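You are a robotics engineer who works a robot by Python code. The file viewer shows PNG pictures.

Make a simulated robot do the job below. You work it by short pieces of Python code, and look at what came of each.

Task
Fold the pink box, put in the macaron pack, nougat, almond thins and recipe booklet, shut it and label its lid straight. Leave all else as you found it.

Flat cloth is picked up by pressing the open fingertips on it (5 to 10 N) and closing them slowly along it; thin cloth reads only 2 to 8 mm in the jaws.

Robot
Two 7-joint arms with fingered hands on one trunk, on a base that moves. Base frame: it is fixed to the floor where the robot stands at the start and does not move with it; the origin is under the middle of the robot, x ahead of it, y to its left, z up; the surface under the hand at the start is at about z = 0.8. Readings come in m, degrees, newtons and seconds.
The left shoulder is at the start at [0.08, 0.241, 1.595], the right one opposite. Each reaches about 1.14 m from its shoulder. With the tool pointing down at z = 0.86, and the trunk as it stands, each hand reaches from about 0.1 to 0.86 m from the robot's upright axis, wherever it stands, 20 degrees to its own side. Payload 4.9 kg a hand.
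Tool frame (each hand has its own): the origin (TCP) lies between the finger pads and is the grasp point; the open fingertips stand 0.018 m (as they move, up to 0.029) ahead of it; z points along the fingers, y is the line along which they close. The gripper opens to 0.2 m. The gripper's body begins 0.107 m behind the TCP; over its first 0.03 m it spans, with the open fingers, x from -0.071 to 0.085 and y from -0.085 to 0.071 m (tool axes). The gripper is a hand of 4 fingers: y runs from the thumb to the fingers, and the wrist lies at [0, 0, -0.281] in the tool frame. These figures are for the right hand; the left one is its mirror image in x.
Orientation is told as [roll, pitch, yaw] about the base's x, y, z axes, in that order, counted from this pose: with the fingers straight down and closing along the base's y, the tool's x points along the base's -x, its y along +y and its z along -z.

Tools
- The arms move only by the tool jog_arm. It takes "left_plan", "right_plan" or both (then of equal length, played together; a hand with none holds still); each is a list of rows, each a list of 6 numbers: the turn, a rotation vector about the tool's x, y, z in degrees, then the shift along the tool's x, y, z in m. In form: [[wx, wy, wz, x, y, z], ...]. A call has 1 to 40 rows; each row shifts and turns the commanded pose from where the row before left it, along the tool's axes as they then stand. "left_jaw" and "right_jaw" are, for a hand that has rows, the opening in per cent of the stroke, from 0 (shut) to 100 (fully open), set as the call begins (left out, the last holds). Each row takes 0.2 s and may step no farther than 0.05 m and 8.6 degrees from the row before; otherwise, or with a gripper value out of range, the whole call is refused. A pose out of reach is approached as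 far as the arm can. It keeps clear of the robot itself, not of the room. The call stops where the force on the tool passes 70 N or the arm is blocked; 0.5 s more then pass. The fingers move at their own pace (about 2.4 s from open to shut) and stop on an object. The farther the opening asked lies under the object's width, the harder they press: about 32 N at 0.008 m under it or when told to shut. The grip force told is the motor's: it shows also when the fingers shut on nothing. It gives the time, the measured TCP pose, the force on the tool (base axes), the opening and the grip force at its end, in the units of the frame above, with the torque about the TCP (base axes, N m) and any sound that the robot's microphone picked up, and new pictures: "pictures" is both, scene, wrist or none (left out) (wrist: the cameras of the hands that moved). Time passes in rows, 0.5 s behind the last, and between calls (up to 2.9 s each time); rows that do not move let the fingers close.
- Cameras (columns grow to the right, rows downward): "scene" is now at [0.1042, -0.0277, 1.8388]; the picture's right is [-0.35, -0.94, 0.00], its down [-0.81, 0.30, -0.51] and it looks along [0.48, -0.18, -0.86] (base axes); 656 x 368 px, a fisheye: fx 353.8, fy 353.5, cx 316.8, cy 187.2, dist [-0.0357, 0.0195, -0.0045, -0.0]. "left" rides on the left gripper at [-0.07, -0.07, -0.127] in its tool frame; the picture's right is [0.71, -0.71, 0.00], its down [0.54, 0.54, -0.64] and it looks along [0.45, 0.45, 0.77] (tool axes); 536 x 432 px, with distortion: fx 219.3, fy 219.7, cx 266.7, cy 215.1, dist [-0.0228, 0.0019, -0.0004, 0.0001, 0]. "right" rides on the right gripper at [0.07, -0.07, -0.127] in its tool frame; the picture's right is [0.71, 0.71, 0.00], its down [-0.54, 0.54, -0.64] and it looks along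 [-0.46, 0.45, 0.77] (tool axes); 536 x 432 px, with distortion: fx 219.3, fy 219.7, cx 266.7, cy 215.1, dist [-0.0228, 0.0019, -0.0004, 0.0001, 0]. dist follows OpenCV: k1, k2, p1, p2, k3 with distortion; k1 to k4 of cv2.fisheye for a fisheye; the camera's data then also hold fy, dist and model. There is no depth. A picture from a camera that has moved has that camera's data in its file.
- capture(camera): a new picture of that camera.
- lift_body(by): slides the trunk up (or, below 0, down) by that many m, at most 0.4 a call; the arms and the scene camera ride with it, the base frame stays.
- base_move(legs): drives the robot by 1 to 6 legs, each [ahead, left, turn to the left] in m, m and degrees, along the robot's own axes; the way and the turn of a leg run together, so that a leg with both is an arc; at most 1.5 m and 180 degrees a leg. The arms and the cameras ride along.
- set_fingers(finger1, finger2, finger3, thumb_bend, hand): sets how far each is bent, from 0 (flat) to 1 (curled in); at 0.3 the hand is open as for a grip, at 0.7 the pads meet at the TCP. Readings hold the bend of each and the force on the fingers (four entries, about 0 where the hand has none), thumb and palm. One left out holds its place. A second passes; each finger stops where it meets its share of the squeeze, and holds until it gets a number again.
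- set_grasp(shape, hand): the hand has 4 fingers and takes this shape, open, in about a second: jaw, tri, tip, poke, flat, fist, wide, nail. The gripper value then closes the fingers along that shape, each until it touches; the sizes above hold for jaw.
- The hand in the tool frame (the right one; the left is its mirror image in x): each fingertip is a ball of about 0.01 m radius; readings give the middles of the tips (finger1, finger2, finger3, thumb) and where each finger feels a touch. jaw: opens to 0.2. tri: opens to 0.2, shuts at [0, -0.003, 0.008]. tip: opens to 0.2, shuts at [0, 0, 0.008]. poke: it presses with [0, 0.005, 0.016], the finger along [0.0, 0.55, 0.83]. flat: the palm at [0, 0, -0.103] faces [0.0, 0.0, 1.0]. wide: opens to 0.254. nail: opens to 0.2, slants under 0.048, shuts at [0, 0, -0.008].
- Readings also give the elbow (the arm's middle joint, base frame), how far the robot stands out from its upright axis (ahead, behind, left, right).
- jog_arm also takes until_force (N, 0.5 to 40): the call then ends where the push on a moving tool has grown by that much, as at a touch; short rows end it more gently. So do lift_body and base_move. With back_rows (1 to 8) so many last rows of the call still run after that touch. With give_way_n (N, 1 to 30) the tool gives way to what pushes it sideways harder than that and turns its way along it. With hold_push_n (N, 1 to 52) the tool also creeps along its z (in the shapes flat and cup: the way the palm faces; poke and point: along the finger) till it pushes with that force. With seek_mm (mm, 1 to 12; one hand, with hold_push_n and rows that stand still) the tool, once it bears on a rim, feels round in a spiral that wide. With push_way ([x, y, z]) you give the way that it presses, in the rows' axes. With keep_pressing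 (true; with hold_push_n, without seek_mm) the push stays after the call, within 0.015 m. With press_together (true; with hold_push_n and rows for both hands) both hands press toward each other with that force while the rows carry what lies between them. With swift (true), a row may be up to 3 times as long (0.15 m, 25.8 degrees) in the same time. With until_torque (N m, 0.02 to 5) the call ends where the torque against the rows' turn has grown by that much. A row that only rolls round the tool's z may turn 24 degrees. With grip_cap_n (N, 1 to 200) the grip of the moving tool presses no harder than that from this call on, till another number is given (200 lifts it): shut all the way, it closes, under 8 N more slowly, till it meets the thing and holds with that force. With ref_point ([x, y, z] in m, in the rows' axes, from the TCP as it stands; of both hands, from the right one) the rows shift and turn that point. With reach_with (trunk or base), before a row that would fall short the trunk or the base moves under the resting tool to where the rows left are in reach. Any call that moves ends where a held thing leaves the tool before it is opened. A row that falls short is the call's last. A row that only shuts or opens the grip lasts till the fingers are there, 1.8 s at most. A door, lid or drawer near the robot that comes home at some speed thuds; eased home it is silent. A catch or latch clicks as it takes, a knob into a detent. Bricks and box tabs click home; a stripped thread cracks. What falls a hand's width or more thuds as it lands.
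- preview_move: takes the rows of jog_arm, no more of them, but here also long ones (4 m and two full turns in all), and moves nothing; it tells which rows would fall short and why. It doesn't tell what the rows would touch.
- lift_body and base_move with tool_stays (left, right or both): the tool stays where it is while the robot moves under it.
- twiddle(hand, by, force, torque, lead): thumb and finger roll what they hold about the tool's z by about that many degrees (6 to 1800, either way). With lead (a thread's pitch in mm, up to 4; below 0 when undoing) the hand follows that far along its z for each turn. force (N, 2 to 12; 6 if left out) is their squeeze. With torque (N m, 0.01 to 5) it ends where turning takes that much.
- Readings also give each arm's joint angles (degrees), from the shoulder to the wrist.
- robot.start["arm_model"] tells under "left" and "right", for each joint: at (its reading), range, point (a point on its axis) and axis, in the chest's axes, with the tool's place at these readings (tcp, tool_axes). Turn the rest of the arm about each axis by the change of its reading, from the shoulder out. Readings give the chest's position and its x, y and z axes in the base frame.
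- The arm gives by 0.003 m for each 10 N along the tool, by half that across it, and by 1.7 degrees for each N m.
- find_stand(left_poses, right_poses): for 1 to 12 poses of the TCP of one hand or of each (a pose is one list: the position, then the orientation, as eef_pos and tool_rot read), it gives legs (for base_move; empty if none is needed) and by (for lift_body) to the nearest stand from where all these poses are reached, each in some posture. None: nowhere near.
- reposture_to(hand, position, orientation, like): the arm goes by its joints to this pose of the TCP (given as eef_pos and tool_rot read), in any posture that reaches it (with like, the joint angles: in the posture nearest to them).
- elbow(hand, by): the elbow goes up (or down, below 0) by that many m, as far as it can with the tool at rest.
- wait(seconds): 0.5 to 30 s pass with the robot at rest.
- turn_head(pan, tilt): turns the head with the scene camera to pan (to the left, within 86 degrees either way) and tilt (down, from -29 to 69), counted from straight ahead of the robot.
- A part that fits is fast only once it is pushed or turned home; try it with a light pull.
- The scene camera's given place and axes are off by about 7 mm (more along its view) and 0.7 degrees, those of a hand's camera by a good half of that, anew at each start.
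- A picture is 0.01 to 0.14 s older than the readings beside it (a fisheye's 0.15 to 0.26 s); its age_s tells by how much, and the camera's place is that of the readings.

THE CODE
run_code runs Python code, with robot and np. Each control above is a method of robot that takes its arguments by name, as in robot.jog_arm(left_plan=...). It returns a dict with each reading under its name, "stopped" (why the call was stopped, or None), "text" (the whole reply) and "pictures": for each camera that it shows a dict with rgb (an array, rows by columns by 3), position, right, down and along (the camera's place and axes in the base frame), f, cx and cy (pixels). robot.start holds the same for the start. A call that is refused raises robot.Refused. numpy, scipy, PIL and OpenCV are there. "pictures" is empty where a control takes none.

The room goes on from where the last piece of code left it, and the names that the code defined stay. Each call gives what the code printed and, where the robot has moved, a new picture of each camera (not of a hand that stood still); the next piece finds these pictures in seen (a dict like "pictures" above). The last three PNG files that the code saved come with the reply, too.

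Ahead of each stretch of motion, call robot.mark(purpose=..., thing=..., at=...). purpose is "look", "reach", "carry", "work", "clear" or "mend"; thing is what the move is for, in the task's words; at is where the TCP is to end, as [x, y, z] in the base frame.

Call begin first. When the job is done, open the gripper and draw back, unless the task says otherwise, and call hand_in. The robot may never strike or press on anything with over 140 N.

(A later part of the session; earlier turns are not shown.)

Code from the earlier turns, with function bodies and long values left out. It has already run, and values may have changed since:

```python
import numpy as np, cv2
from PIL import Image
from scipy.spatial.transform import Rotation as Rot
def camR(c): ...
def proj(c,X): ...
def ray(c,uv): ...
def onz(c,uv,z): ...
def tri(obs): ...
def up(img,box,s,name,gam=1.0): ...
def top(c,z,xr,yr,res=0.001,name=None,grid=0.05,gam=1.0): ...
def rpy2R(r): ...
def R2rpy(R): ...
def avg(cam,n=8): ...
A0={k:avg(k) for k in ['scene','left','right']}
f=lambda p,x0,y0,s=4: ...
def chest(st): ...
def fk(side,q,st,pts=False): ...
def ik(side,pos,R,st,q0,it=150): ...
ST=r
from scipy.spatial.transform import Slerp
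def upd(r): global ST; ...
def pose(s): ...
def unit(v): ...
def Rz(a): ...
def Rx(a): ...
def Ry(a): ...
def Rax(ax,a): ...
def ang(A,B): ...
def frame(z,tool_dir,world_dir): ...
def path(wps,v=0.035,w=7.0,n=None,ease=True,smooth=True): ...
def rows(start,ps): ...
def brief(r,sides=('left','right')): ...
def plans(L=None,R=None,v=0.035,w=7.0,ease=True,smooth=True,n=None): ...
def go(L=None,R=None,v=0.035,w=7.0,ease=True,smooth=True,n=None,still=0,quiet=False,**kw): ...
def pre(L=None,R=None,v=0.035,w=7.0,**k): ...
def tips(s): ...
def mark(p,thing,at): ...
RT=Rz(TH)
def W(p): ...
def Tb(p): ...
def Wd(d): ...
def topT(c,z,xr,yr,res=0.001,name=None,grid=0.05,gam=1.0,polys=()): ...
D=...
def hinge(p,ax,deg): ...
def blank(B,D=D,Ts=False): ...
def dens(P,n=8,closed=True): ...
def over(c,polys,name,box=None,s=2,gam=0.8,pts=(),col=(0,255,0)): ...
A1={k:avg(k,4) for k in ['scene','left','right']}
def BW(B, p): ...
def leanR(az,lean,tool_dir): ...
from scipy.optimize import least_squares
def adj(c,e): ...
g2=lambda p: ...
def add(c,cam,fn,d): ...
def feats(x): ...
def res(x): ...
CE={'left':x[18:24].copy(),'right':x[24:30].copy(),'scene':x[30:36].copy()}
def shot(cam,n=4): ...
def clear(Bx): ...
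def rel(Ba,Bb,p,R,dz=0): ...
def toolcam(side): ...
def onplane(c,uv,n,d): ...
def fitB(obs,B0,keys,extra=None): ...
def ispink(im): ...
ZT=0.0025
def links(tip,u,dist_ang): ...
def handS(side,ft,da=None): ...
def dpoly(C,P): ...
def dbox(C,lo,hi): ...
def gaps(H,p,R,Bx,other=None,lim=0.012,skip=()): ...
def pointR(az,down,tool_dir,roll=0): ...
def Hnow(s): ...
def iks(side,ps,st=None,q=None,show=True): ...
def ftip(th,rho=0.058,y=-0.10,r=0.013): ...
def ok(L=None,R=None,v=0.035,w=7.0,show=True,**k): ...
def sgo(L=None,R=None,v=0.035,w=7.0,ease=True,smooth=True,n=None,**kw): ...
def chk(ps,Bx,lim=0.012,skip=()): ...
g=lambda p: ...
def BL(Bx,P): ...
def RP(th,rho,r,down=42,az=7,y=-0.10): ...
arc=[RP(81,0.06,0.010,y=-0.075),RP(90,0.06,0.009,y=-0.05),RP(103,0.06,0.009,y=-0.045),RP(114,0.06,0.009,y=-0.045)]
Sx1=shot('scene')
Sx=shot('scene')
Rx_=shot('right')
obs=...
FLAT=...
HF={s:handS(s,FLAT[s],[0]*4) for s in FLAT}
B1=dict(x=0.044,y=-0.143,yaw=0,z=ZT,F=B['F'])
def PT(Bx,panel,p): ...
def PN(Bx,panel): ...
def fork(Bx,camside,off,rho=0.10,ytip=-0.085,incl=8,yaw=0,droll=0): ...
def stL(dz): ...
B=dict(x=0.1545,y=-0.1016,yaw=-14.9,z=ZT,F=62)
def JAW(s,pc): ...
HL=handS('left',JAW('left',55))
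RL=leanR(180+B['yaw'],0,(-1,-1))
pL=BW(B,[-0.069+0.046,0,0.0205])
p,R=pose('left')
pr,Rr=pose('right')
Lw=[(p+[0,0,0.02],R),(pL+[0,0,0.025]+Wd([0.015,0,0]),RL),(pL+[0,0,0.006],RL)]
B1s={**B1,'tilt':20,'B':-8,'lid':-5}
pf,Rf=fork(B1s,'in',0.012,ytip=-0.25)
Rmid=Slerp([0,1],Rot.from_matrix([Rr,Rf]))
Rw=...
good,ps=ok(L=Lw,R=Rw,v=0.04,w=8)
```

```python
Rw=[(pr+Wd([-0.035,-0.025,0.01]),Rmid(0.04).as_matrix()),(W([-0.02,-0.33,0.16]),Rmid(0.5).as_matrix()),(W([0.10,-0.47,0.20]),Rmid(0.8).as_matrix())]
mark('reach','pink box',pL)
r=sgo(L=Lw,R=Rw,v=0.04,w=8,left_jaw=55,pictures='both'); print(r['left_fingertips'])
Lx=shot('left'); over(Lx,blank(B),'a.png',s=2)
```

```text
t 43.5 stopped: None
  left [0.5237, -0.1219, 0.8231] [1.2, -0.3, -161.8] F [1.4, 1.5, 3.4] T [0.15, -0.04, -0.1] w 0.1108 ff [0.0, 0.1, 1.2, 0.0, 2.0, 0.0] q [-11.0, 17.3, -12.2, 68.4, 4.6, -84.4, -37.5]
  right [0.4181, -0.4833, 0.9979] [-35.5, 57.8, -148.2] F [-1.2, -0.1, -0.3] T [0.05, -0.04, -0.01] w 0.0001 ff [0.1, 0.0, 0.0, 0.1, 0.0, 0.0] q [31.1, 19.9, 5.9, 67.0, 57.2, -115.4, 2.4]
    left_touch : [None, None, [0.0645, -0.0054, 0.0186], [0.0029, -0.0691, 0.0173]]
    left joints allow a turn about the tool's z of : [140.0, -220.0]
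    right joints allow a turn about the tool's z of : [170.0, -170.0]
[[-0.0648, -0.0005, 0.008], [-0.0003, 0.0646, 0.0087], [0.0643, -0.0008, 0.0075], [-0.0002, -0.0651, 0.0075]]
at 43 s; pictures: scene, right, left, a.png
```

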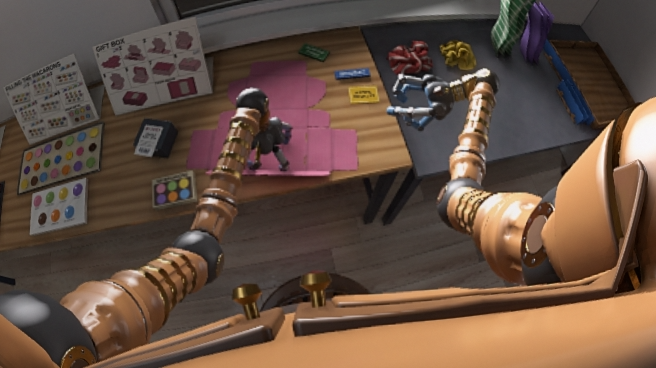

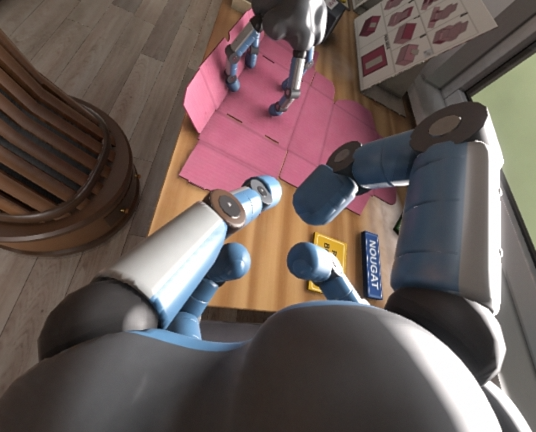

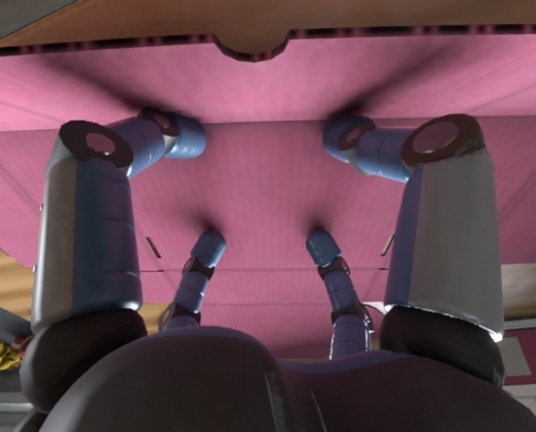

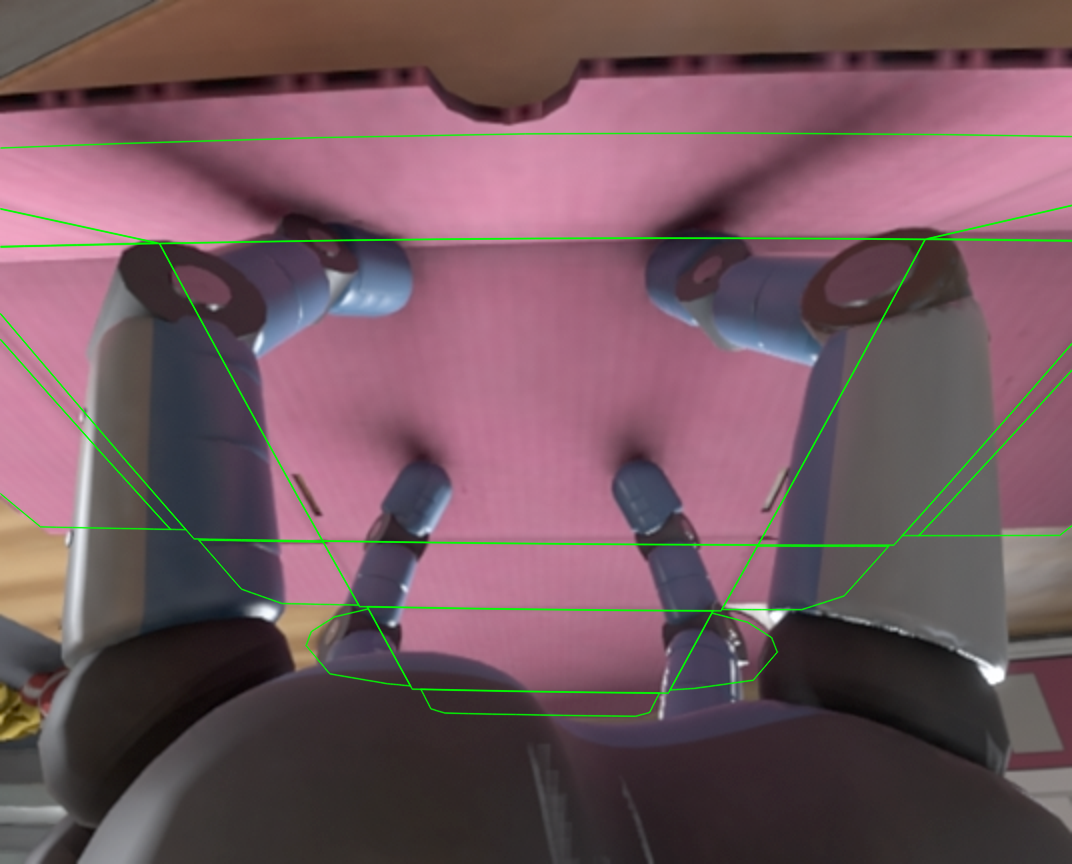

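```python
lib7 = r'''
CMD={}
def start(s): return CMD.get(s) or pose(s)
def plans(L=None,R=None,v=0.035,w=7.0,ease=True,smooth=True,n=None):
    W_={s:[start(s)]+list(x) for s,x in (('left',L),('right',R)) if x is not None}
    ps={s:path(x,v,w,n,ease,smooth) for s,x in W_.items()}
    while len(set(len(x) for x in ps.values()))>1:
        m=max(len(x) for x in ps.values()); ps={s:path(x,v,w,m,ease,smooth) for s,x in W_.items()}
    return ps
def okp(ps,show=True):
    t=robot.preview_move(**{s+'_plan':rows(start(s),x) for s,x in ps.items()})['text'].split('\n')
    t=[l for l in t if 'fingertips' not in l]
    good=all('every row is in reach' in l for l in t)
    if show or not good: print({s:len(x) for s,x in ps.items()},t)
    return good
def ok(L=None,R=None,v=0.035,w=7.0,show=True,**k):
    ps=plans(L,R,v,w,**k); return okp(ps,show),ps
def run(ps,still=0,check=True,**kw):
    if check and not okp(ps,False): raise RuntimeError('preview failed')
    a={s+'_plan':rows(start(s),x)+[[0.]*6]*still for s,x in ps.items()}
    r=upd(robot.jog_arm(**a,**kw))
    for s,x in ps.items():
        p,R=pose(s); F=np.linalg.norm(r[s+'_force'])
        if r['stopped'] is None and 'hold_push_n' not in kw and F>2.0: CMD[s]=x[-1]
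        else: CMD.pop(s,None)
        if r['stopped'] is None: print('  err',s,((Tb(p)-Tb(x[-1][0]))*1000).round(1),round(ang(R,x[-1][1]),1))
    brief(r,tuple(ps)); return r
def go(L=None,R=None,v=0.035,w=7.0,ease=True,smooth=True,n=None,**kw): return run(plans(L,R,v,w,ease,smooth,n),**kw)
def brief(r,sides=('left','right')):
    print('t',r.get('t'),'stopped:',r.get('stopped'))
    for s in sides:
        print(' ',s,Tb(r[s+'_eef_pos']).round(4),'F(table)',(np.array(r.get(s+'_mean force',r[s+'_force']))@RT).round(1),'w',r[s+'_grip_width'],'ff',r[s+'_finger forces'],'q',np.round(r[s+'_joint angles']).astype(int).tolist())
    known=set(robot.start.keys())
    for k in r:
        if k not in known and 'joints allow' not in k and 'stopped' not in k and 'mean force' not in k: print('   ',k,':',r[k])
    for l in r['text'].split('\n'):
        if l.split(':')[0] not in r and l.strip() and 'joints allow' not in l and 'stopped' not in l: print('   >',l)
'''
open('lib7.py','w').write(lib7); exec(lib7)
obs=[(Lx,'F',0,g2((160,250))),(Lx,'base',3,g2((325,541))),(Lx,'base',2,g2((760,540)))]
for F_ in (52,55,58): print(F_,proj(Lx,PT({**B,'F':F_},'F',[-D['a']-D['h'],0.015,0]))*2)
B['F']=B1['F']=55; B['y']=-0.102
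way=[(0.1545,-0.102,-14.9),(0.135,-0.136,-15),(0.105,-0.149,-12),(0.075,-0.148,-6),(0.044,-0.143,0)]
for s_ in way: print(s_,{k:round(v,3) for k,v in clear(dict(x=s_[0],y=s_[1],yaw=s_[2])).items()})
Bw=[{**B,'x':a_,'y':b_,'yaw':c2} for a_,b_,c2 in way]
hl=(BW(B,[-0.0715+0.046,0,0.0185-0.0035]),leanR(180+B['yaw'],0,(-1,-1)))
print(pose('left')[0],hl[0])
mark('work','pink box',rel(B,Bw[-1],*hl)[0])
r=go(L=[hl,rel(B,Bw[1],*hl)],v=0.008,smooth=False,still=2)
Sx=shot('scene'); Lx=shot('left')
over(Lx,blank(Bw[1]),'a.png',s=1.5); topT(Sx,0.003,(-0.12,0.6),(-0.6,0.35),0.001,'b.png',gam=0.7,polys=[(P,(0,255,0)) for P in blank(Bw[1]).values()])
```

```text
52 [630.4993  32.8804]
55 [630.1711  61.8687]
58 [629.5475  91.6983]
(0.1545, -0.102, -14.9) {'pack': 0.023, 'noug': 0.032, 'book': 0.076, 'alm': 0.033, 'disp': 0.062}
(0.135, -0.136, -15) {'pack': 0.014, 'noug': 0.015, 'book': 0.038, 'alm': 0.027, 'disp': 0.099}
(0.105, -0.149, -12) {'pack': 0.02, 'noug': 0.029, 'book': 0.033, 'alm': 0.046, 'disp': 0.122}
(0.075, -0.148, -6) {'pack': 0.021, 'noug': 0.051, 'book': 0.057, 'alm': 0.081, 'disp': 0.134}
(0.044, -0.143, 0) {'pack': 0.022, 'noug': 0.079, 'book': 0.083, 'alm': 0.123, 'disp': 0.15}
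[ 0.5237 -0.1219  0.8231] [ 0.5226 -0.12    0.819 ]
  err left [2.9 2.8 2.9] 0.3
t 45.8 stopped: None
  left [ 0.1133 -0.1266  0.0219] F(table) [ 4.4  4.3 16.2] w 0.1086 ff [7.9, 1.4, 6.3, 0.1, 2.6, 0.1] q [-14, 17, -14, 68, 4, -85, -33]
    left_touch : [[-0.0649, -0.0021, 0.0176], [-0.0003, 0.0644, 0.0197], [0.0635, 0.0006, 0.0196], [-0.0059, -0.0693, 0.019]]
at 46 s; pictures: scene, left, a.png, b.png
```

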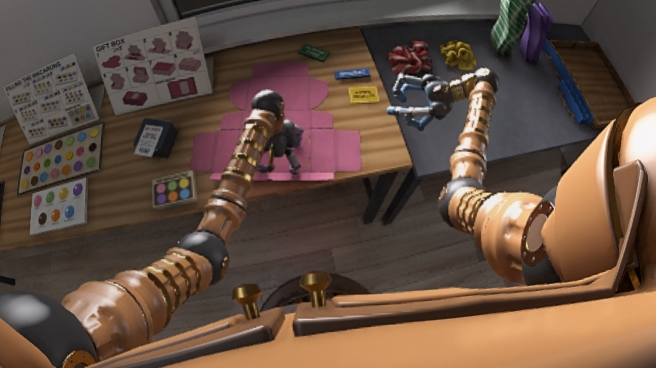

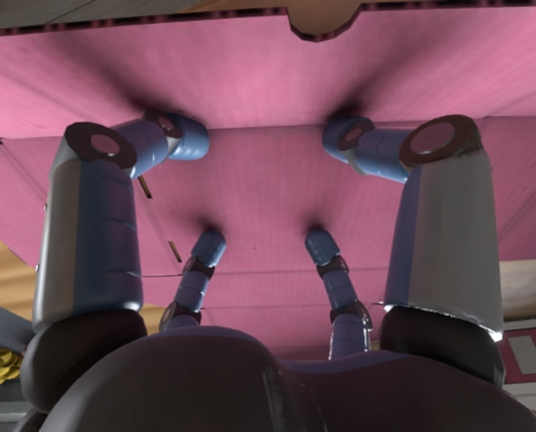

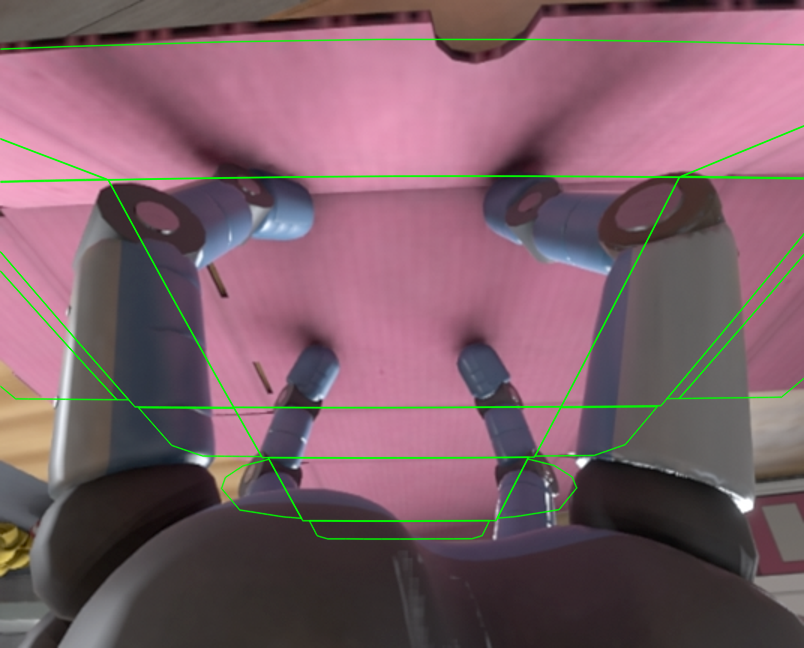

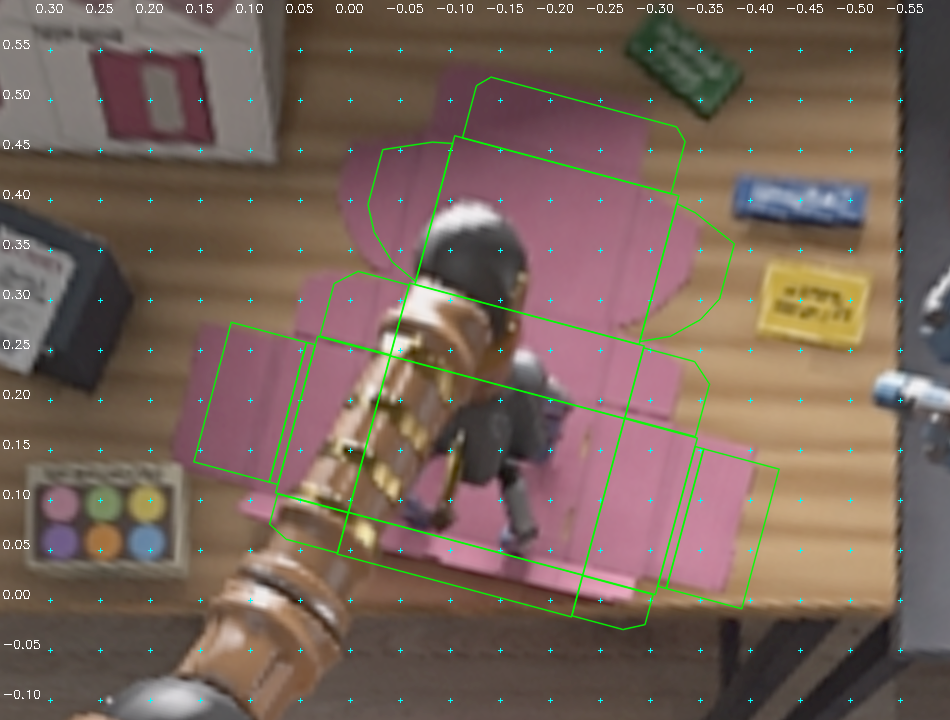

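```python
def fitP(obs,B0,keys,show=True):
    "obs: (cam,panel,(x,y) in the flat blank,uv) or (cam,panel,((x,y),(x,y)) a line,uv)"
    def rs(x):
        T=blank({**B0,**dict(zip(keys,x))},D,True)[1]; o=[]
        for c,k,q,uv in obs:
            q=np.array(q,float); M=T[k]
            if q.ndim==1: o+=list(proj(c,M[:3,:2]@q+M[:3,3])-uv)
            else:
                a_,b_=q@M[:3,:2].T+M[:3,3]-c['position']; o.append(unit(np.cross(a_,b_))@ray(c,uv)[0]*c['f'])
        return np.array(o)
    s=least_squares(rs,[B0.get(k,0.) for k in keys],x_scale=[0.01 if k in ('x','y','z') else 3 for k in keys],loss='soft_l1')
    if show: print('res',s.fun.round(1),{k:round(float(v),4) for k,v in zip(keys,s.x)})
    return {**B0,**dict(zip(keys,map(float,s.x)))}
a,b,h=D['a'],D['b'],D['h']; SY=0.1177; S0,S1_=0.0259,0.0578
g15=lambda p:f(p,0,0,1.5)
obs=[(Lx,'base',(-S0,-SY),g15((225,297))),(Lx,'base',(S0,-SY),g15((256,362))),(Lx,'base',(S1_,-SY),g15((270,393))),(Lx,'base',(a,-b),g15((275,412))),
(Lx,'base',((-a,-1),(-a,1)),g15((50,205))),(Lx,'base',((-a,-1),(-a,1)),g15((400,190))),(Lx,'base',((-a,-1),(-a,1)),g15((770,174))),(Lx,'base',((a,-1),(a,1)),g15((520,405))),
(Lx,'F',(-a-h,-0.012),g15((430,19))),(Lx,'F',(-a-h,0.012),g15((541,16)))]
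B=fitP(obs,Bw[1],['x','y','yaw','F']); print(clear(B),Tb(blank(B)['iL']),BL(B,tips('left')))
over(Sx,blank(B),'a.png',box=(140,100,290,220),s=7)
Rx_=shot('right'); over(Rx_,blank(B),'b.png',box=(160,0,400,220),s=4)
```

```text
res [-0.3  1.2 -0.4  1.1  0.1  0.8 -0.3  0.9  0.3  1.9 -0.3 -1.6 -1.   0.7
  5.8 -0.8] {'x': 0.1453, 'y': -0.1119, 'yaw': -12.9372, 'F': 48.0276}
{'pack': 0.008075803220747219, 'noug': 0.029481739655482612, 'book': 0.07319602675290623, 'alm': 0.03636622308375283, 'disp': 0.0714941293375053} [[0.1209 0.1047 0.004 ]
 [0.1383 0.1807 0.004 ]
 [0.2793 0.1483 0.004 ]
 [0.2618 0.0723 0.004 ]] [[-0.0739 -0.0643  0.0107]
 [ 0.0161 -0.0687  0.0092]
 [ 0.0177  0.0214  0.0101]
 [-0.0726  0.0258  0.0104]]
at 46 s; pictures: a.png, b.png
```

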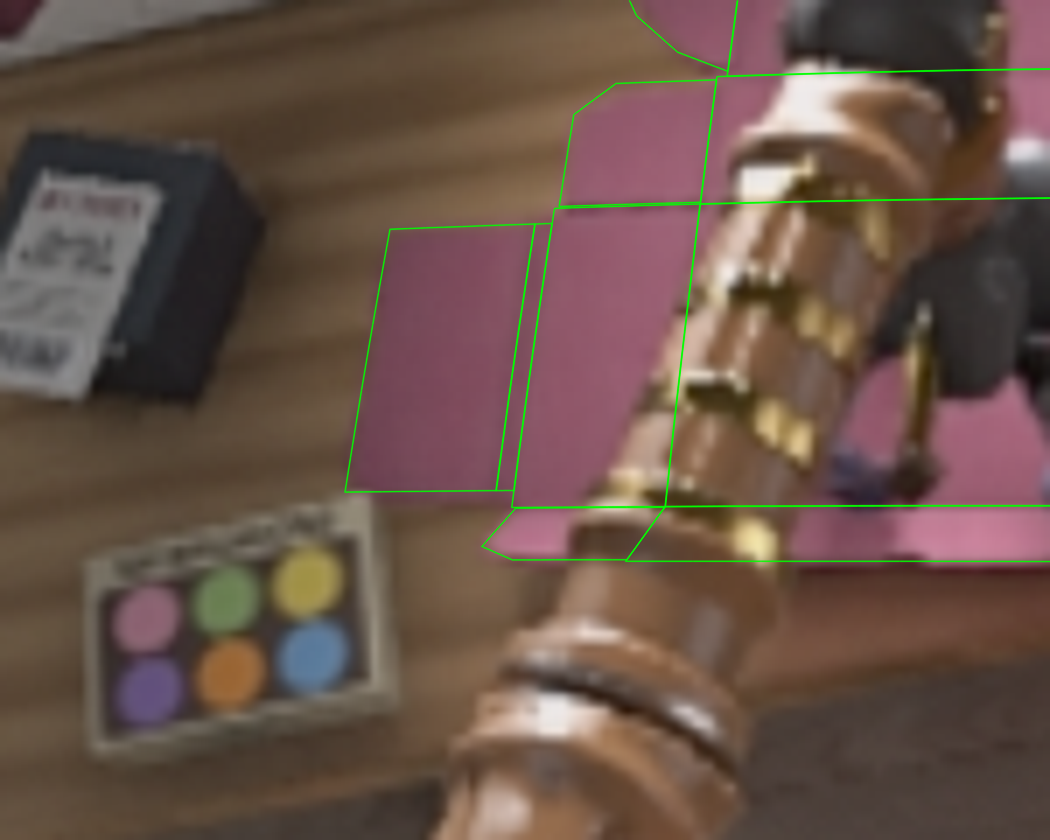

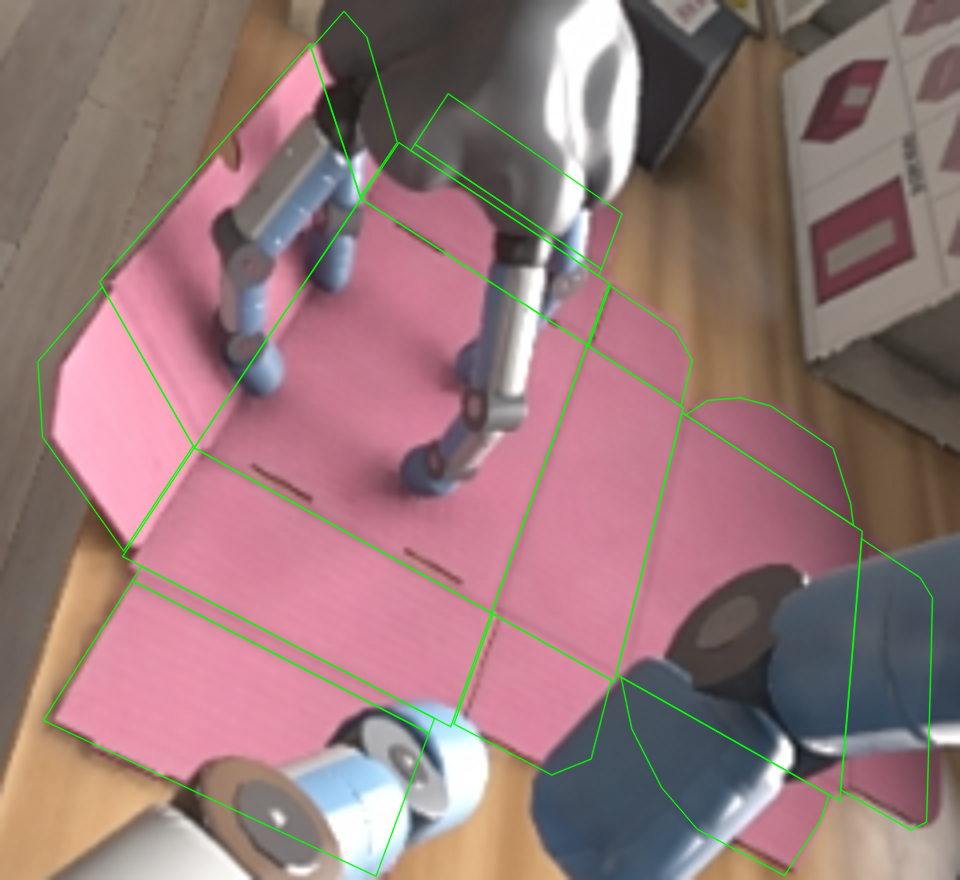

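```python
way=[(0.1453,-0.1119,-12.9),(0.130,-0.124,-16.2),(0.114,-0.135,-19.4),(0.085,-0.148,-13),(0.06,-0.149,-5.5),(0.044,-0.146,0)]
for s_ in way: print(s_,{k:round(v,3) for k,v in clear(dict(x=s_[0],y=s_[1],yaw=s_[2])).items()})
Bw=[{**B,'x':a_,'y':b_,'yaw':c2} for a_,b_,c2 in way]
hl=(BW(B,[-0.074+0.046,-0.022,0.0185-0.0026]),leanR(180+B['yaw']-0.8,0,(-1,-1)))
r=go(L=[rel(B,Bw[1],*hl),rel(B,Bw[2],*hl)],v=0.008,still=2)
Sx=shot('scene'); Lx=shot('left')
over(Lx,blank(Bw[2]),'a.png',s=1.5); topT(Sx,0.003,(-0.12,0.6),(-0.6,0.35),0.001,'b.png',gam=0.7,polys=[(P,(0,255,0)) for P in blank(Bw[2]).values()])
```

```text
(0.1453, -0.1119, -12.9) {'pack': 0.008, 'noug': 0.03, 'book': 0.073, 'alm': 0.036, 'disp': 0.071}
(0.13, -0.124, -16.2) {'pack': 0.012, 'noug': 0.027, 'book': 0.042, 'alm': 0.037, 'disp': 0.091}
(0.114, -0.135, -19.4) {'pack': 0.015, 'noug': 0.025, 'book': 0.016, 'alm': 0.046, 'disp': 0.11}
(0.085, -0.148, -13) {'pack': 0.019, 'noug': 0.046, 'book': 0.027, 'alm': 0.061, 'disp': 0.129}
(0.06, -0.149, -5.5) {'pack': 0.023, 'noug': 0.063, 'book': 0.056, 'alm': 0.093, 'disp': 0.141}
(0.044, -0.146, 0) {'pack': 0.025, 'noug': 0.077, 'book': 0.08, 'alm': 0.121, 'disp': 0.153}
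  err left [ 0.2 -1.1  2.5] 0.6
t 47.7 stopped: None
  left [ 0.0805 -0.1476  0.0224] F(table) [4.1 0.5 9.7] w 0.1108 ff [5.0, 1.4, 4.2, 0.0, 0.1, 0.1] q [-15, 14, -15, 73, 4, -86, -35]
    left_touch : [[-0.0668, -0.0036, 0.0186], [0.0, 0.0647, 0.0206], [0.0666, 0.0, 0.0201], None]
at 48 s; pictures: scene, left, a.png, b.png
```

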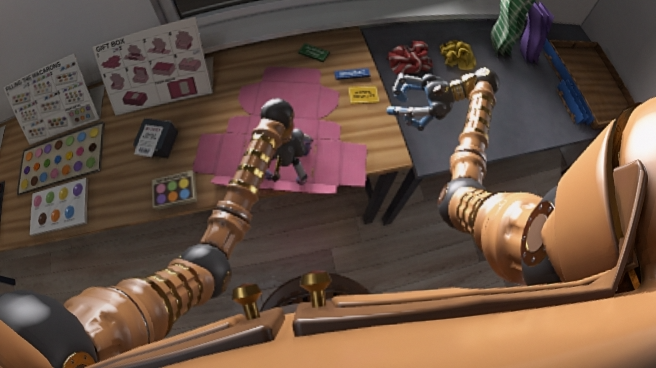

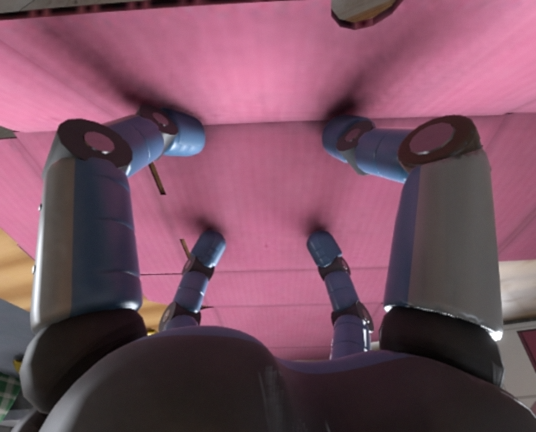

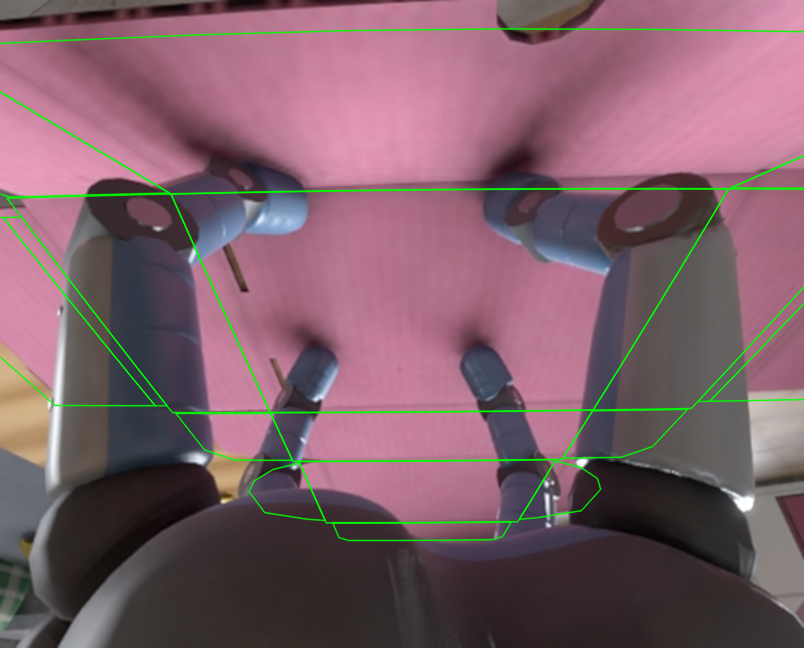

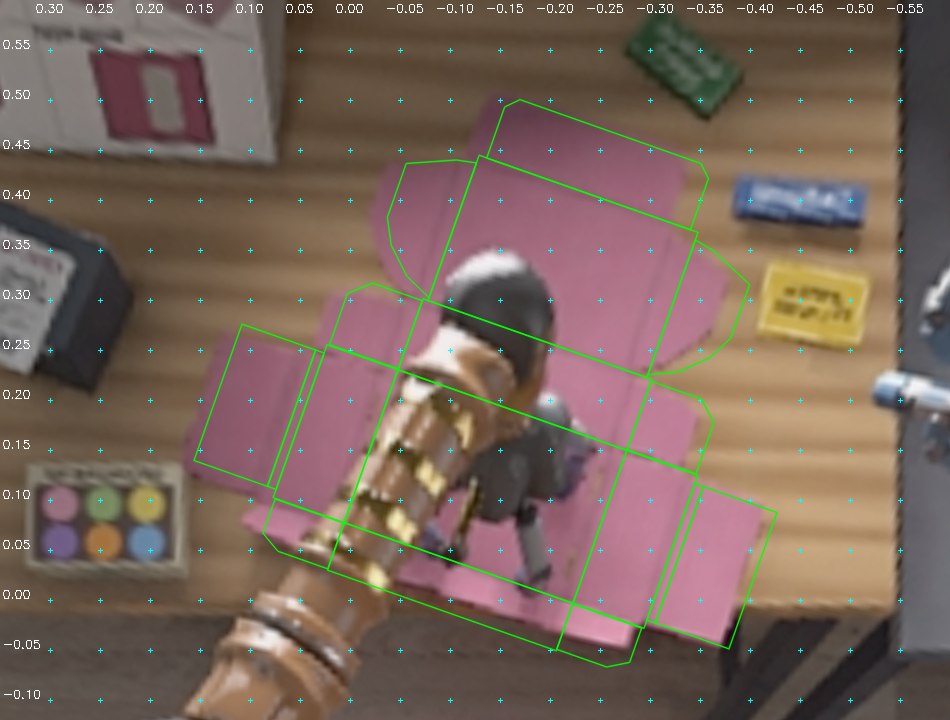

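```python
obs=[(Lx,'base',(-S0,-SY),g15((244,292))),(Lx,'base',(S0,-SY),g15((273,359))),(Lx,'base',(a,-b),g15((292,410))),
(Lx,'base',((-a,-1),(-a,1)),g15((50,196))),(Lx,'base',((-a,-1),(-a,1)),g15((400,185))),(Lx,'base',((-a,-1),(-a,1)),g15((770,170))),(Lx,'base',((a,-1),(a,1)),g15((520,404))),
(Lx,'F',((-a-h,-1),(-a-h,1)),g15((20,27))),(Lx,'F',((-a-h,-1),(-a-h,1)),g15((300,7)))]
B=fitP(obs,Bw[2],['x','y','yaw','F']); print(clear(B),Tb(blank(B)['iL']),Tb(blank(B)['iR']),BL(B,tips('left')))
over(Sx,blank(B),'a.png',box=(140,100,290,220),s=7)
im1=topT(adj(A1['left'],CE['left']),ZT,(-0.02,0.2),(0.1,0.35),0.0004,None,gam=0.7,polys=[(P,(0,255,0)) for P in blank(B).values()],grid=0.025)
im2=topT(adj(A0['left'],CE['left']),ZT,(-0.02,0.2),(0.1,0.35),0.0004,None,gam=0.7,polys=[(P,(0,255,0)) for P in blank(B).values()],grid=0.025)
Image.fromarray(np.hstack([im1,im2])).save('b.png')
```

```text
res [ 0.9  0.7 -0.   0.5 -1.7  0.4  0.1  3.   0.1 -1.  -0.1  0.1] {'x': 0.1139, 'y': -0.1208, 'yaw': -18.0284, 'F': 47.9496}
{'pack': 0.00499572379759482, 'noug': 0.0424886173903755, 'book': 0.03553220691987096, 'alm': 0.04969425082954007, 'disp': 0.09500033187111366} [[0.1088 0.0971 0.004 ]
 [0.1329 0.1713 0.004 ]
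 [0.2704 0.1265 0.004 ]
 [0.2463 0.0524 0.004 ]] [[-0.0185 -0.2939  0.004 ]
 [-0.0426 -0.3681  0.004 ]
 [ 0.0949 -0.4128  0.004 ]
 [ 0.119  -0.3387  0.004 ]] [[-0.0715 -0.0806  0.01  ]
 [ 0.0211 -0.0835  0.0107]
 [ 0.0242  0.0091  0.0106]
 [-0.0684  0.0113  0.0108]]
at 48 s; pictures: a.png, b.png
```

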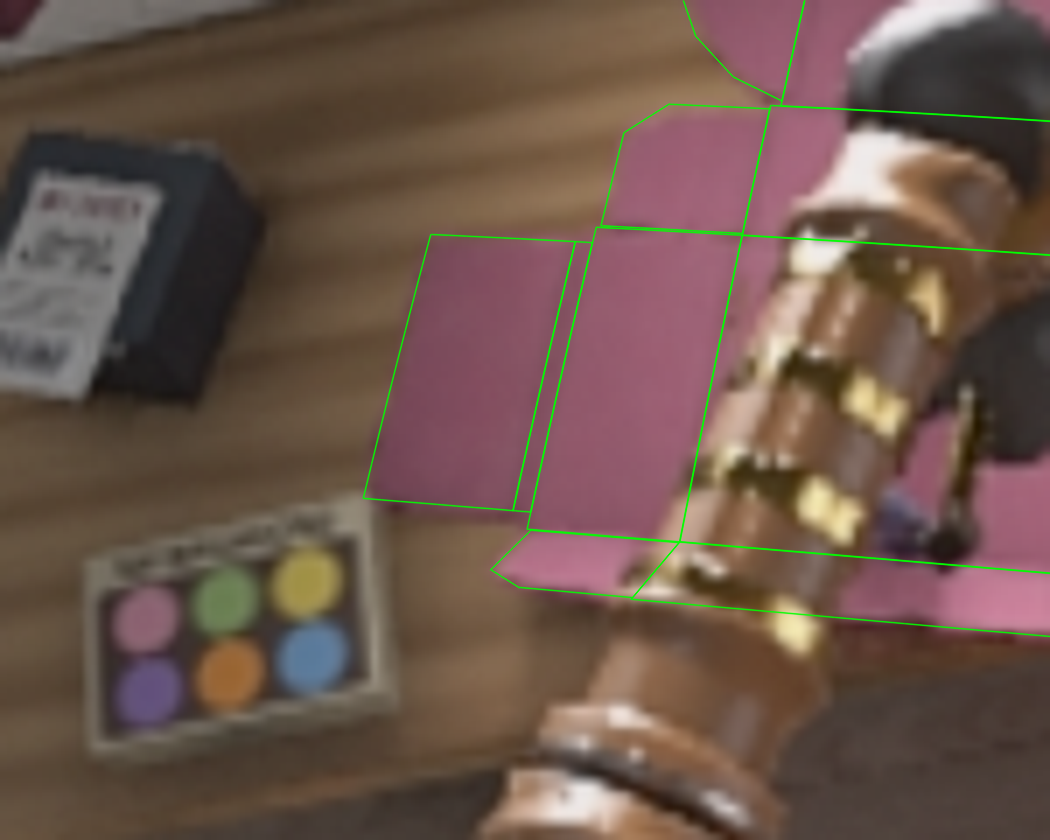

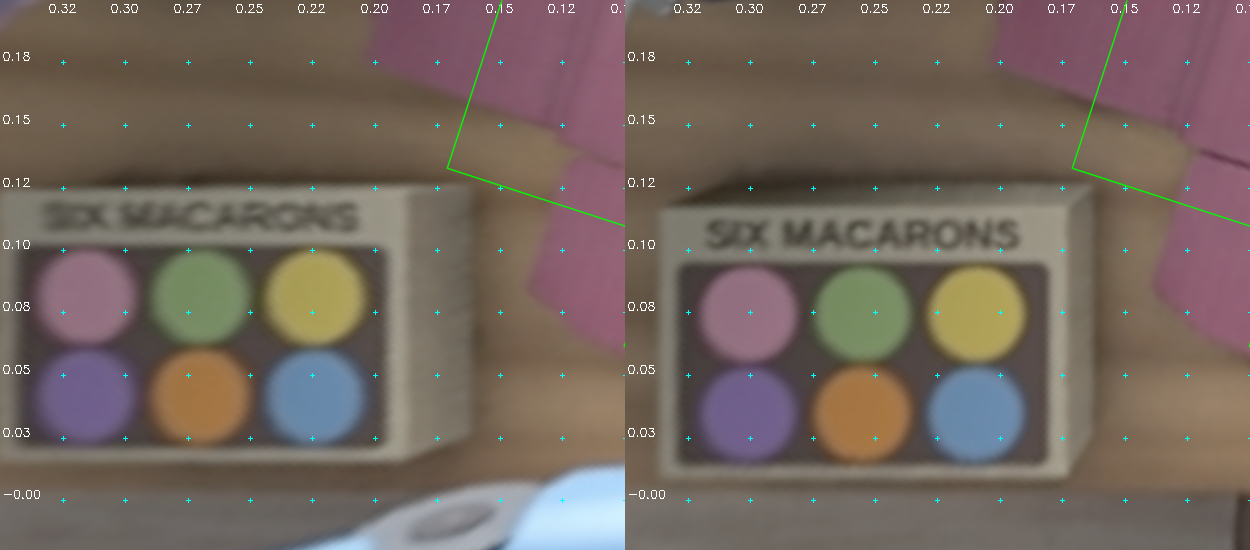

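```python
HL=Hnow('left'); f3=np.array(ST['left_fingertips'][2])
Rv=leanR(180+B['yaw'],0,(-1,-1)); Rl=Rax(Wd(Rz(B['yaw'])@[-1,1,0]),9)@Rv
def LP(x_,y_,z_): return (BW(B,[x_,y_,z_])-Rl@f3,Rl)
print(Tb(LP(0.108,0.212,0.01)[0]+np.array(ST['left_fingertips'])@Rl.T))
p,R=start('left')
Lw=[(p+[0,0,0.02]+Wd([0.012,0.01,0]),R),LP(0.10,0.19,0.03),LP(0.108,0.214,0.016)]
good,ps=ok(L=Lw,v=0.04); chk(ps,B,lim=0.008,skip=('base','table'))
mark('reach','pink box',Lw[-1][0])
r=run(ps,left_jaw=58)
if r['stopped'] is None:
    f3=np.array(ST['left_fingertips'][2])
    r=go(L=[LP(0.108,0.214,0.0075)],n=3,ease=False); print(Tb(tips('left')))
```

```text
[[ 0.1663 -0.0109  0.0337]
 [ 0.2537 -0.0402  0.0242]
 [ 0.2822  0.0474  0.014 ]
 [ 0.1948  0.0761  0.0245]]
{'left': 8} ['every row is in reach']
  err left [-1.8  0.  -3.2] 0.5
t 49.8 stopped: None
  left [0.2244 0.0206 0.0347] F(table) [ 0.4 -0.  -0.3] w 0.1156 ff [0.0, 0.0, 0.0, 0.0, 0.1, 0.0] q [-2, 35, -8, 42, 10, -84, -56]
  err left [0.6 0.5 0.5] 0.3
t 51.2 stopped: None
  left [0.2252 0.0209 0.0301] F(table) [-0.3 -0.1 -0.2] w 0.1156 ff [0.1, 0.0, 0.0, 0.0, 0.1, 0.0] q [-2, 36, -8, 40, 10, -83, -56]
[[ 0.1646 -0.01    0.0323]
 [ 0.2553 -0.0392  0.0214]
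 [ 0.2832  0.0501  0.0118]
 [ 0.1937  0.0814  0.0228]]
at 51 s; pictures: scene, left
```

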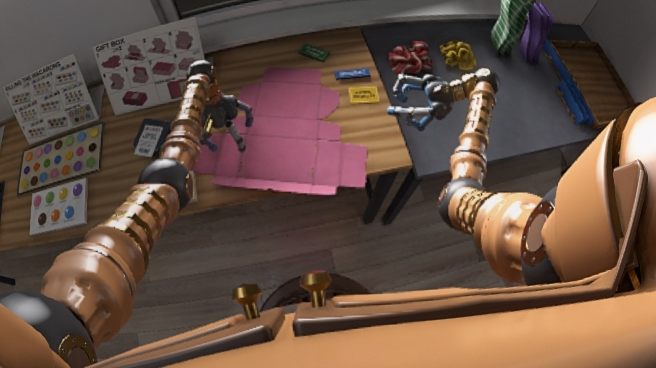

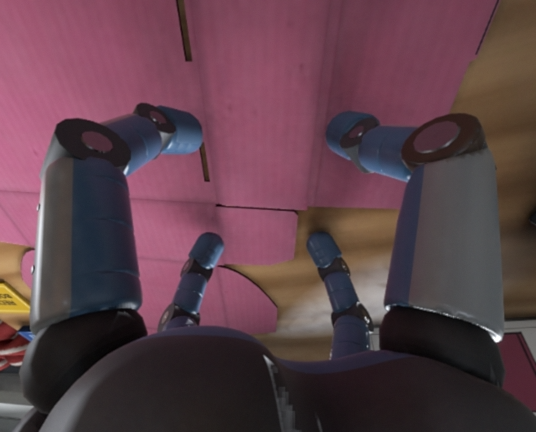

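```python
p,R=start('left')
mark('work','pink box',p+Wd([-0.007,-0.037,-0.003]))
r=go(L=[(p+[0,0,-0.008],R)],v=0.0015,ease=False,until_force=2); print(Tb(tips('left')))
p,R=start('left')
r=go(L=[(p+Wd([-0.001,-0.004,-0.0012]),R),(p+Wd([-0.007,-0.037,-0.0012]),R)],v=0.009,smooth=False)
Sx=shot('scene'); Lx=shot('left'); Bx={**B,'x':B['x']-0.004,'y':B['y']-0.025}
over(Lx,blank(Bx),'a.png',s=1.5); topT(Sx,0.003,(-0.12,0.6),(-0.6,0.35),0.001,'b.png',gam=0.7,polys=[(P,(0,255,0)) for P in blank(Bx).values()])
```

```text
t 52.4 stopped: stopped in row 4 (left hand): the force on the tool changed by as much as was asked; the commanded pose now lies on the row's line, as far along as the tool got
  left [0.2249 0.0212 0.0298] F(table) [ 0.  -0.6  1.6] w 0.1156 ff [0.0, 0.0, 1.9, 0.1, 0.1, 0.0] q [-2, 35, -9, 40, 10, -83, -56]
    left_touch : [None, None, [0.0679, 0.0025, 0.0206], None]
[[ 0.1643 -0.0098  0.0315]
 [ 0.2551 -0.0387  0.0211]
 [ 0.2832  0.0515  0.0116]
 [ 0.1933  0.0817  0.0225]]
  err left [ 1.5 -0.7  1.3] 0.3
t 54.1 stopped: None
  left [ 0.2194 -0.0165  0.0299] F(table) [-0.5  1.1  2.7] w 0.1161 ff [0.0, 0.0, 3.4, 0.0, 0.1, 0.1] q [-5, 35, -9, 42, 10, -83, -52]
    left_touch : [None, None, [0.0687, 0.0007, 0.0188], None]
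at 54 s; pictures: scene, left, a.png, b.png
```

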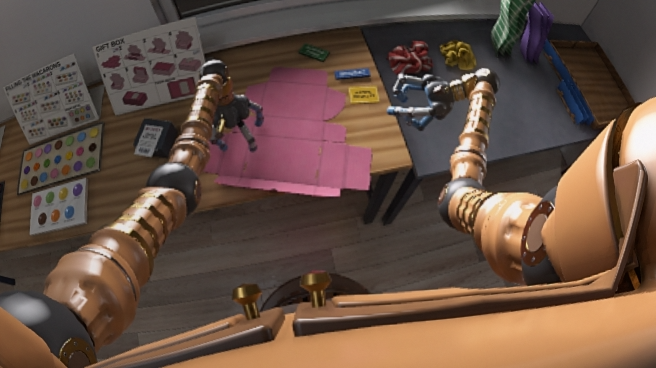

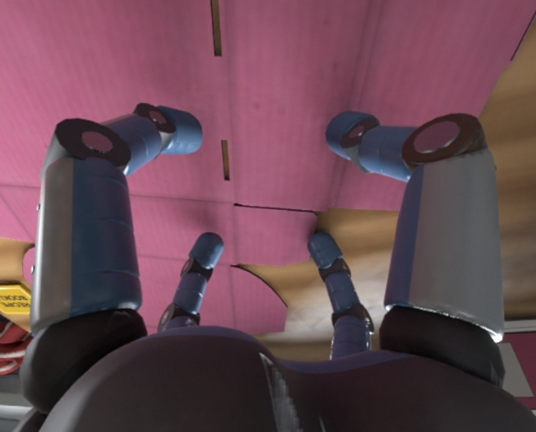

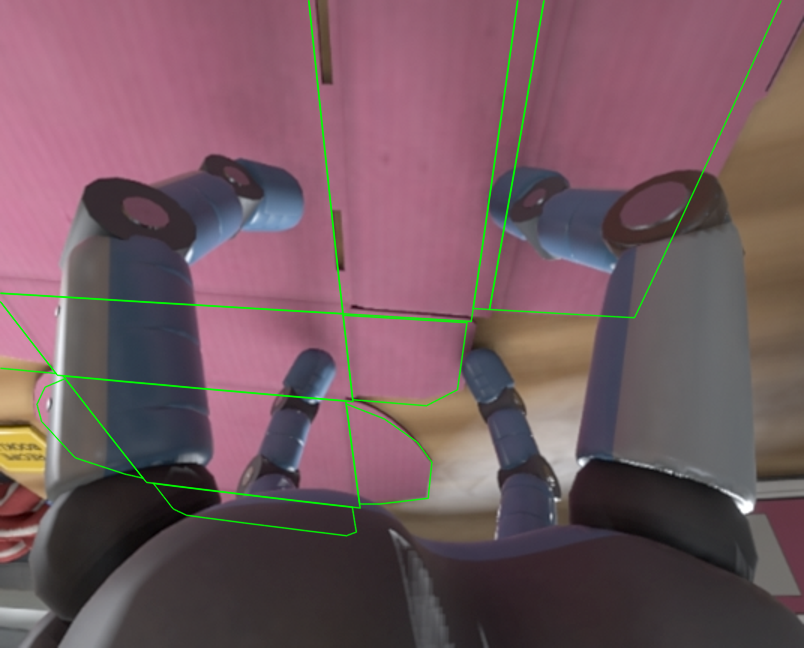

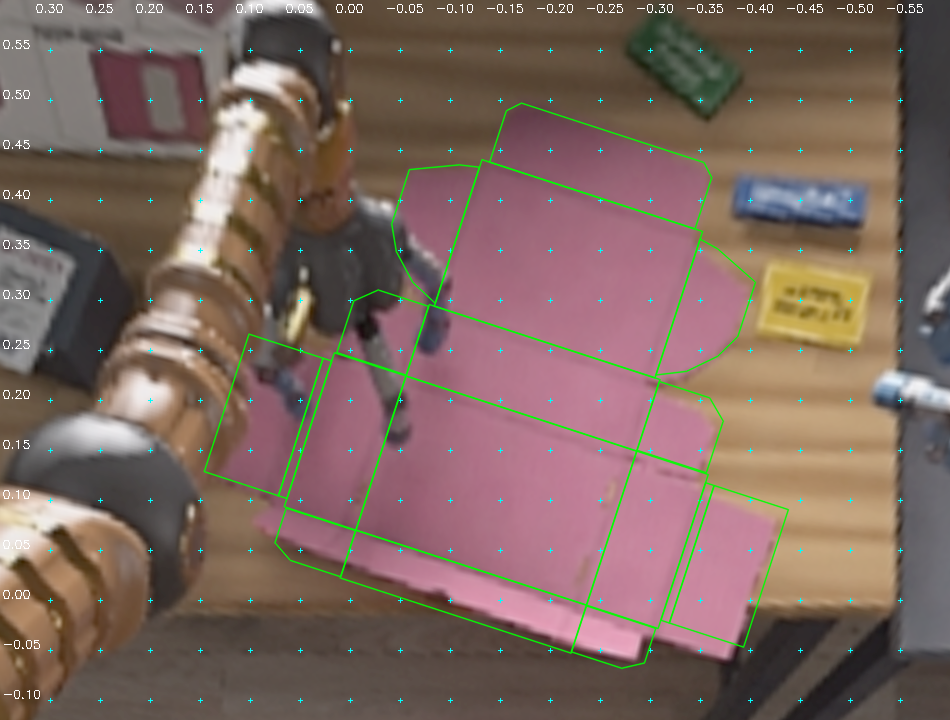

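```python
gT=lambda col,row:proj(Sx,W([0.6-row*0.001,0.35-col*0.001,0.003]))
obs=[(Lx,'base',(-S0,SY),g15((327,83))),(Lx,'base',(S0,SY),g15((337,211))),(Lx,'base',(S1_,SY),g15((340,270))),(Lx,'base',(a,b),g15((352,307))),(Lx,'base',(a,b+0.073),g15((472,318))),
(Sx,'iR',(-D['ia'],-0.2844),gT(733,660)),(Sx,'iR',(D['ia'],-0.2844),gT(783,520))]
B=fitP(obs,Bx,['x','y','yaw']); print(clear(B),Tb(blank(B)['iL']))
Rx_=shot('right'); over(Rx_,blank({**B,'F':50}),'b.png',box=(130,0,400,220),s=4)
```

```text
res [-0.2 -0.2 -0.6  0.2  0.4  0.4 -1.7  0.2  2.2 -0.2 -0.9 -0.2 -0.9  0.8] {'x': 0.1046, 'y': -0.1368, 'yaw': -19.6326}
{'pack': 0.010153934947224675, 'noug': 0.021632279248318873, 'book': 0.011808323461896777, 'alm': 0.053530976551019196, 'disp': 0.11505648282018754} [[0.1056 0.0812 0.004 ]
 [0.1318 0.1546 0.004 ]
 [0.268  0.1061 0.004 ]
 [0.2418 0.0326 0.004 ]]
at 54 s; pictures: b.png
```

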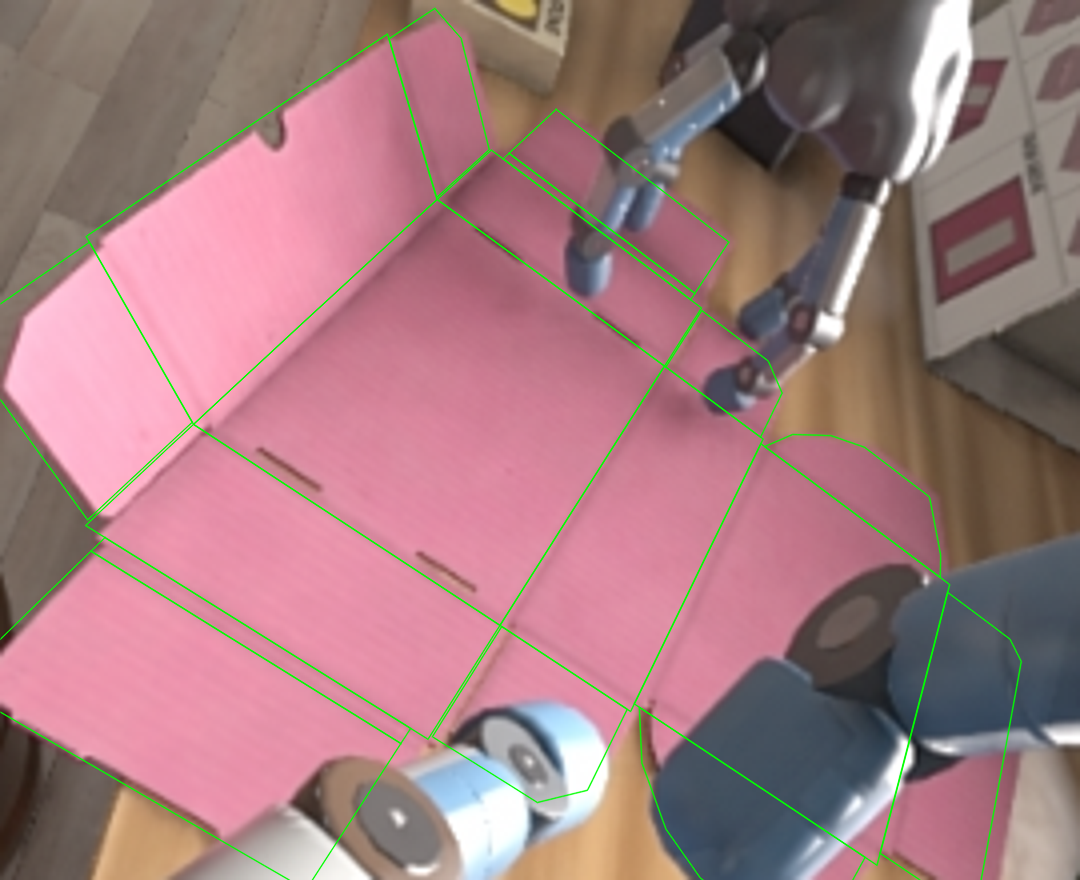

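```python
B['F']=51
ft=np.array(ST['left_fingertips']); rad=np.abs(ft[:,:2]).max(1).mean()*0.7071; print(rad)
Rv=leanR(180+B['yaw'],0,(-1,-1))
hl=(BW(B,[-0.071+rad,-0.015,0.0185]),Rv)
p,R=start('left')
Lw=[(p+[0,0,0.018]+Wd([-0.01,-0.008,0]),R),(hl[0]+[0,0,0.022]+Wd([0.02,0.015,0]),Rv),(hl[0]+[0,0,0.005],Rv)]
mark('reach','pink box',hl[0])
r=go(L=Lw,v=0.04)
r=go(L=[(hl[0]+[0,0,-0.008],Rv)],v=0.002,ease=False,until_force=3); print(Tb(tips('left')),BL(B,tips('left')))
Lx=shot('left'); over(Lx,blank(B),'a.png',s=1.5)
```

```text
0.04787067
  err left [-3.4 -1.2  2.3] 0.4
t 56.0 stopped: None
  left [ 0.0744 -0.1443  0.0298] F(table) [-0.1  0.7  0.3] w 0.1155 ff [0.0, 0.0, 0.1, 0.0, 0.1, 0.1] q [-15, 13, -15, 75, 3, -88, -35]
t 57.3 stopped: stopped in row 4 (left hand): the force on the tool changed by as much as was asked; the commanded pose now lies on the row's line, as far along as the tool got
  left [ 0.0756 -0.1416  0.0246] F(table) [ 0.9 -0.3 -0.6] w 0.1161 ff [0.0, 0.1, 0.0, 0.0, 0.6, 0.0] q [-15, 13, -15, 74, 4, -87, -35]
    left_touch : [None, None, None, [-0.0056, -0.0729, 0.0192]]
[[ 0.0143 -0.17    0.016 ]
 [ 0.1046 -0.2023  0.0161]
 [ 0.1362 -0.1134  0.0163]
 [ 0.0475 -0.0795  0.0171]] [[-0.0739 -0.0616  0.012 ]
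 [ 0.022  -0.0617  0.0121]
 [ 0.0219  0.0326  0.0123]
 [-0.0731  0.0347  0.0131]]
at 57 s; pictures: scene, left, a.png
```

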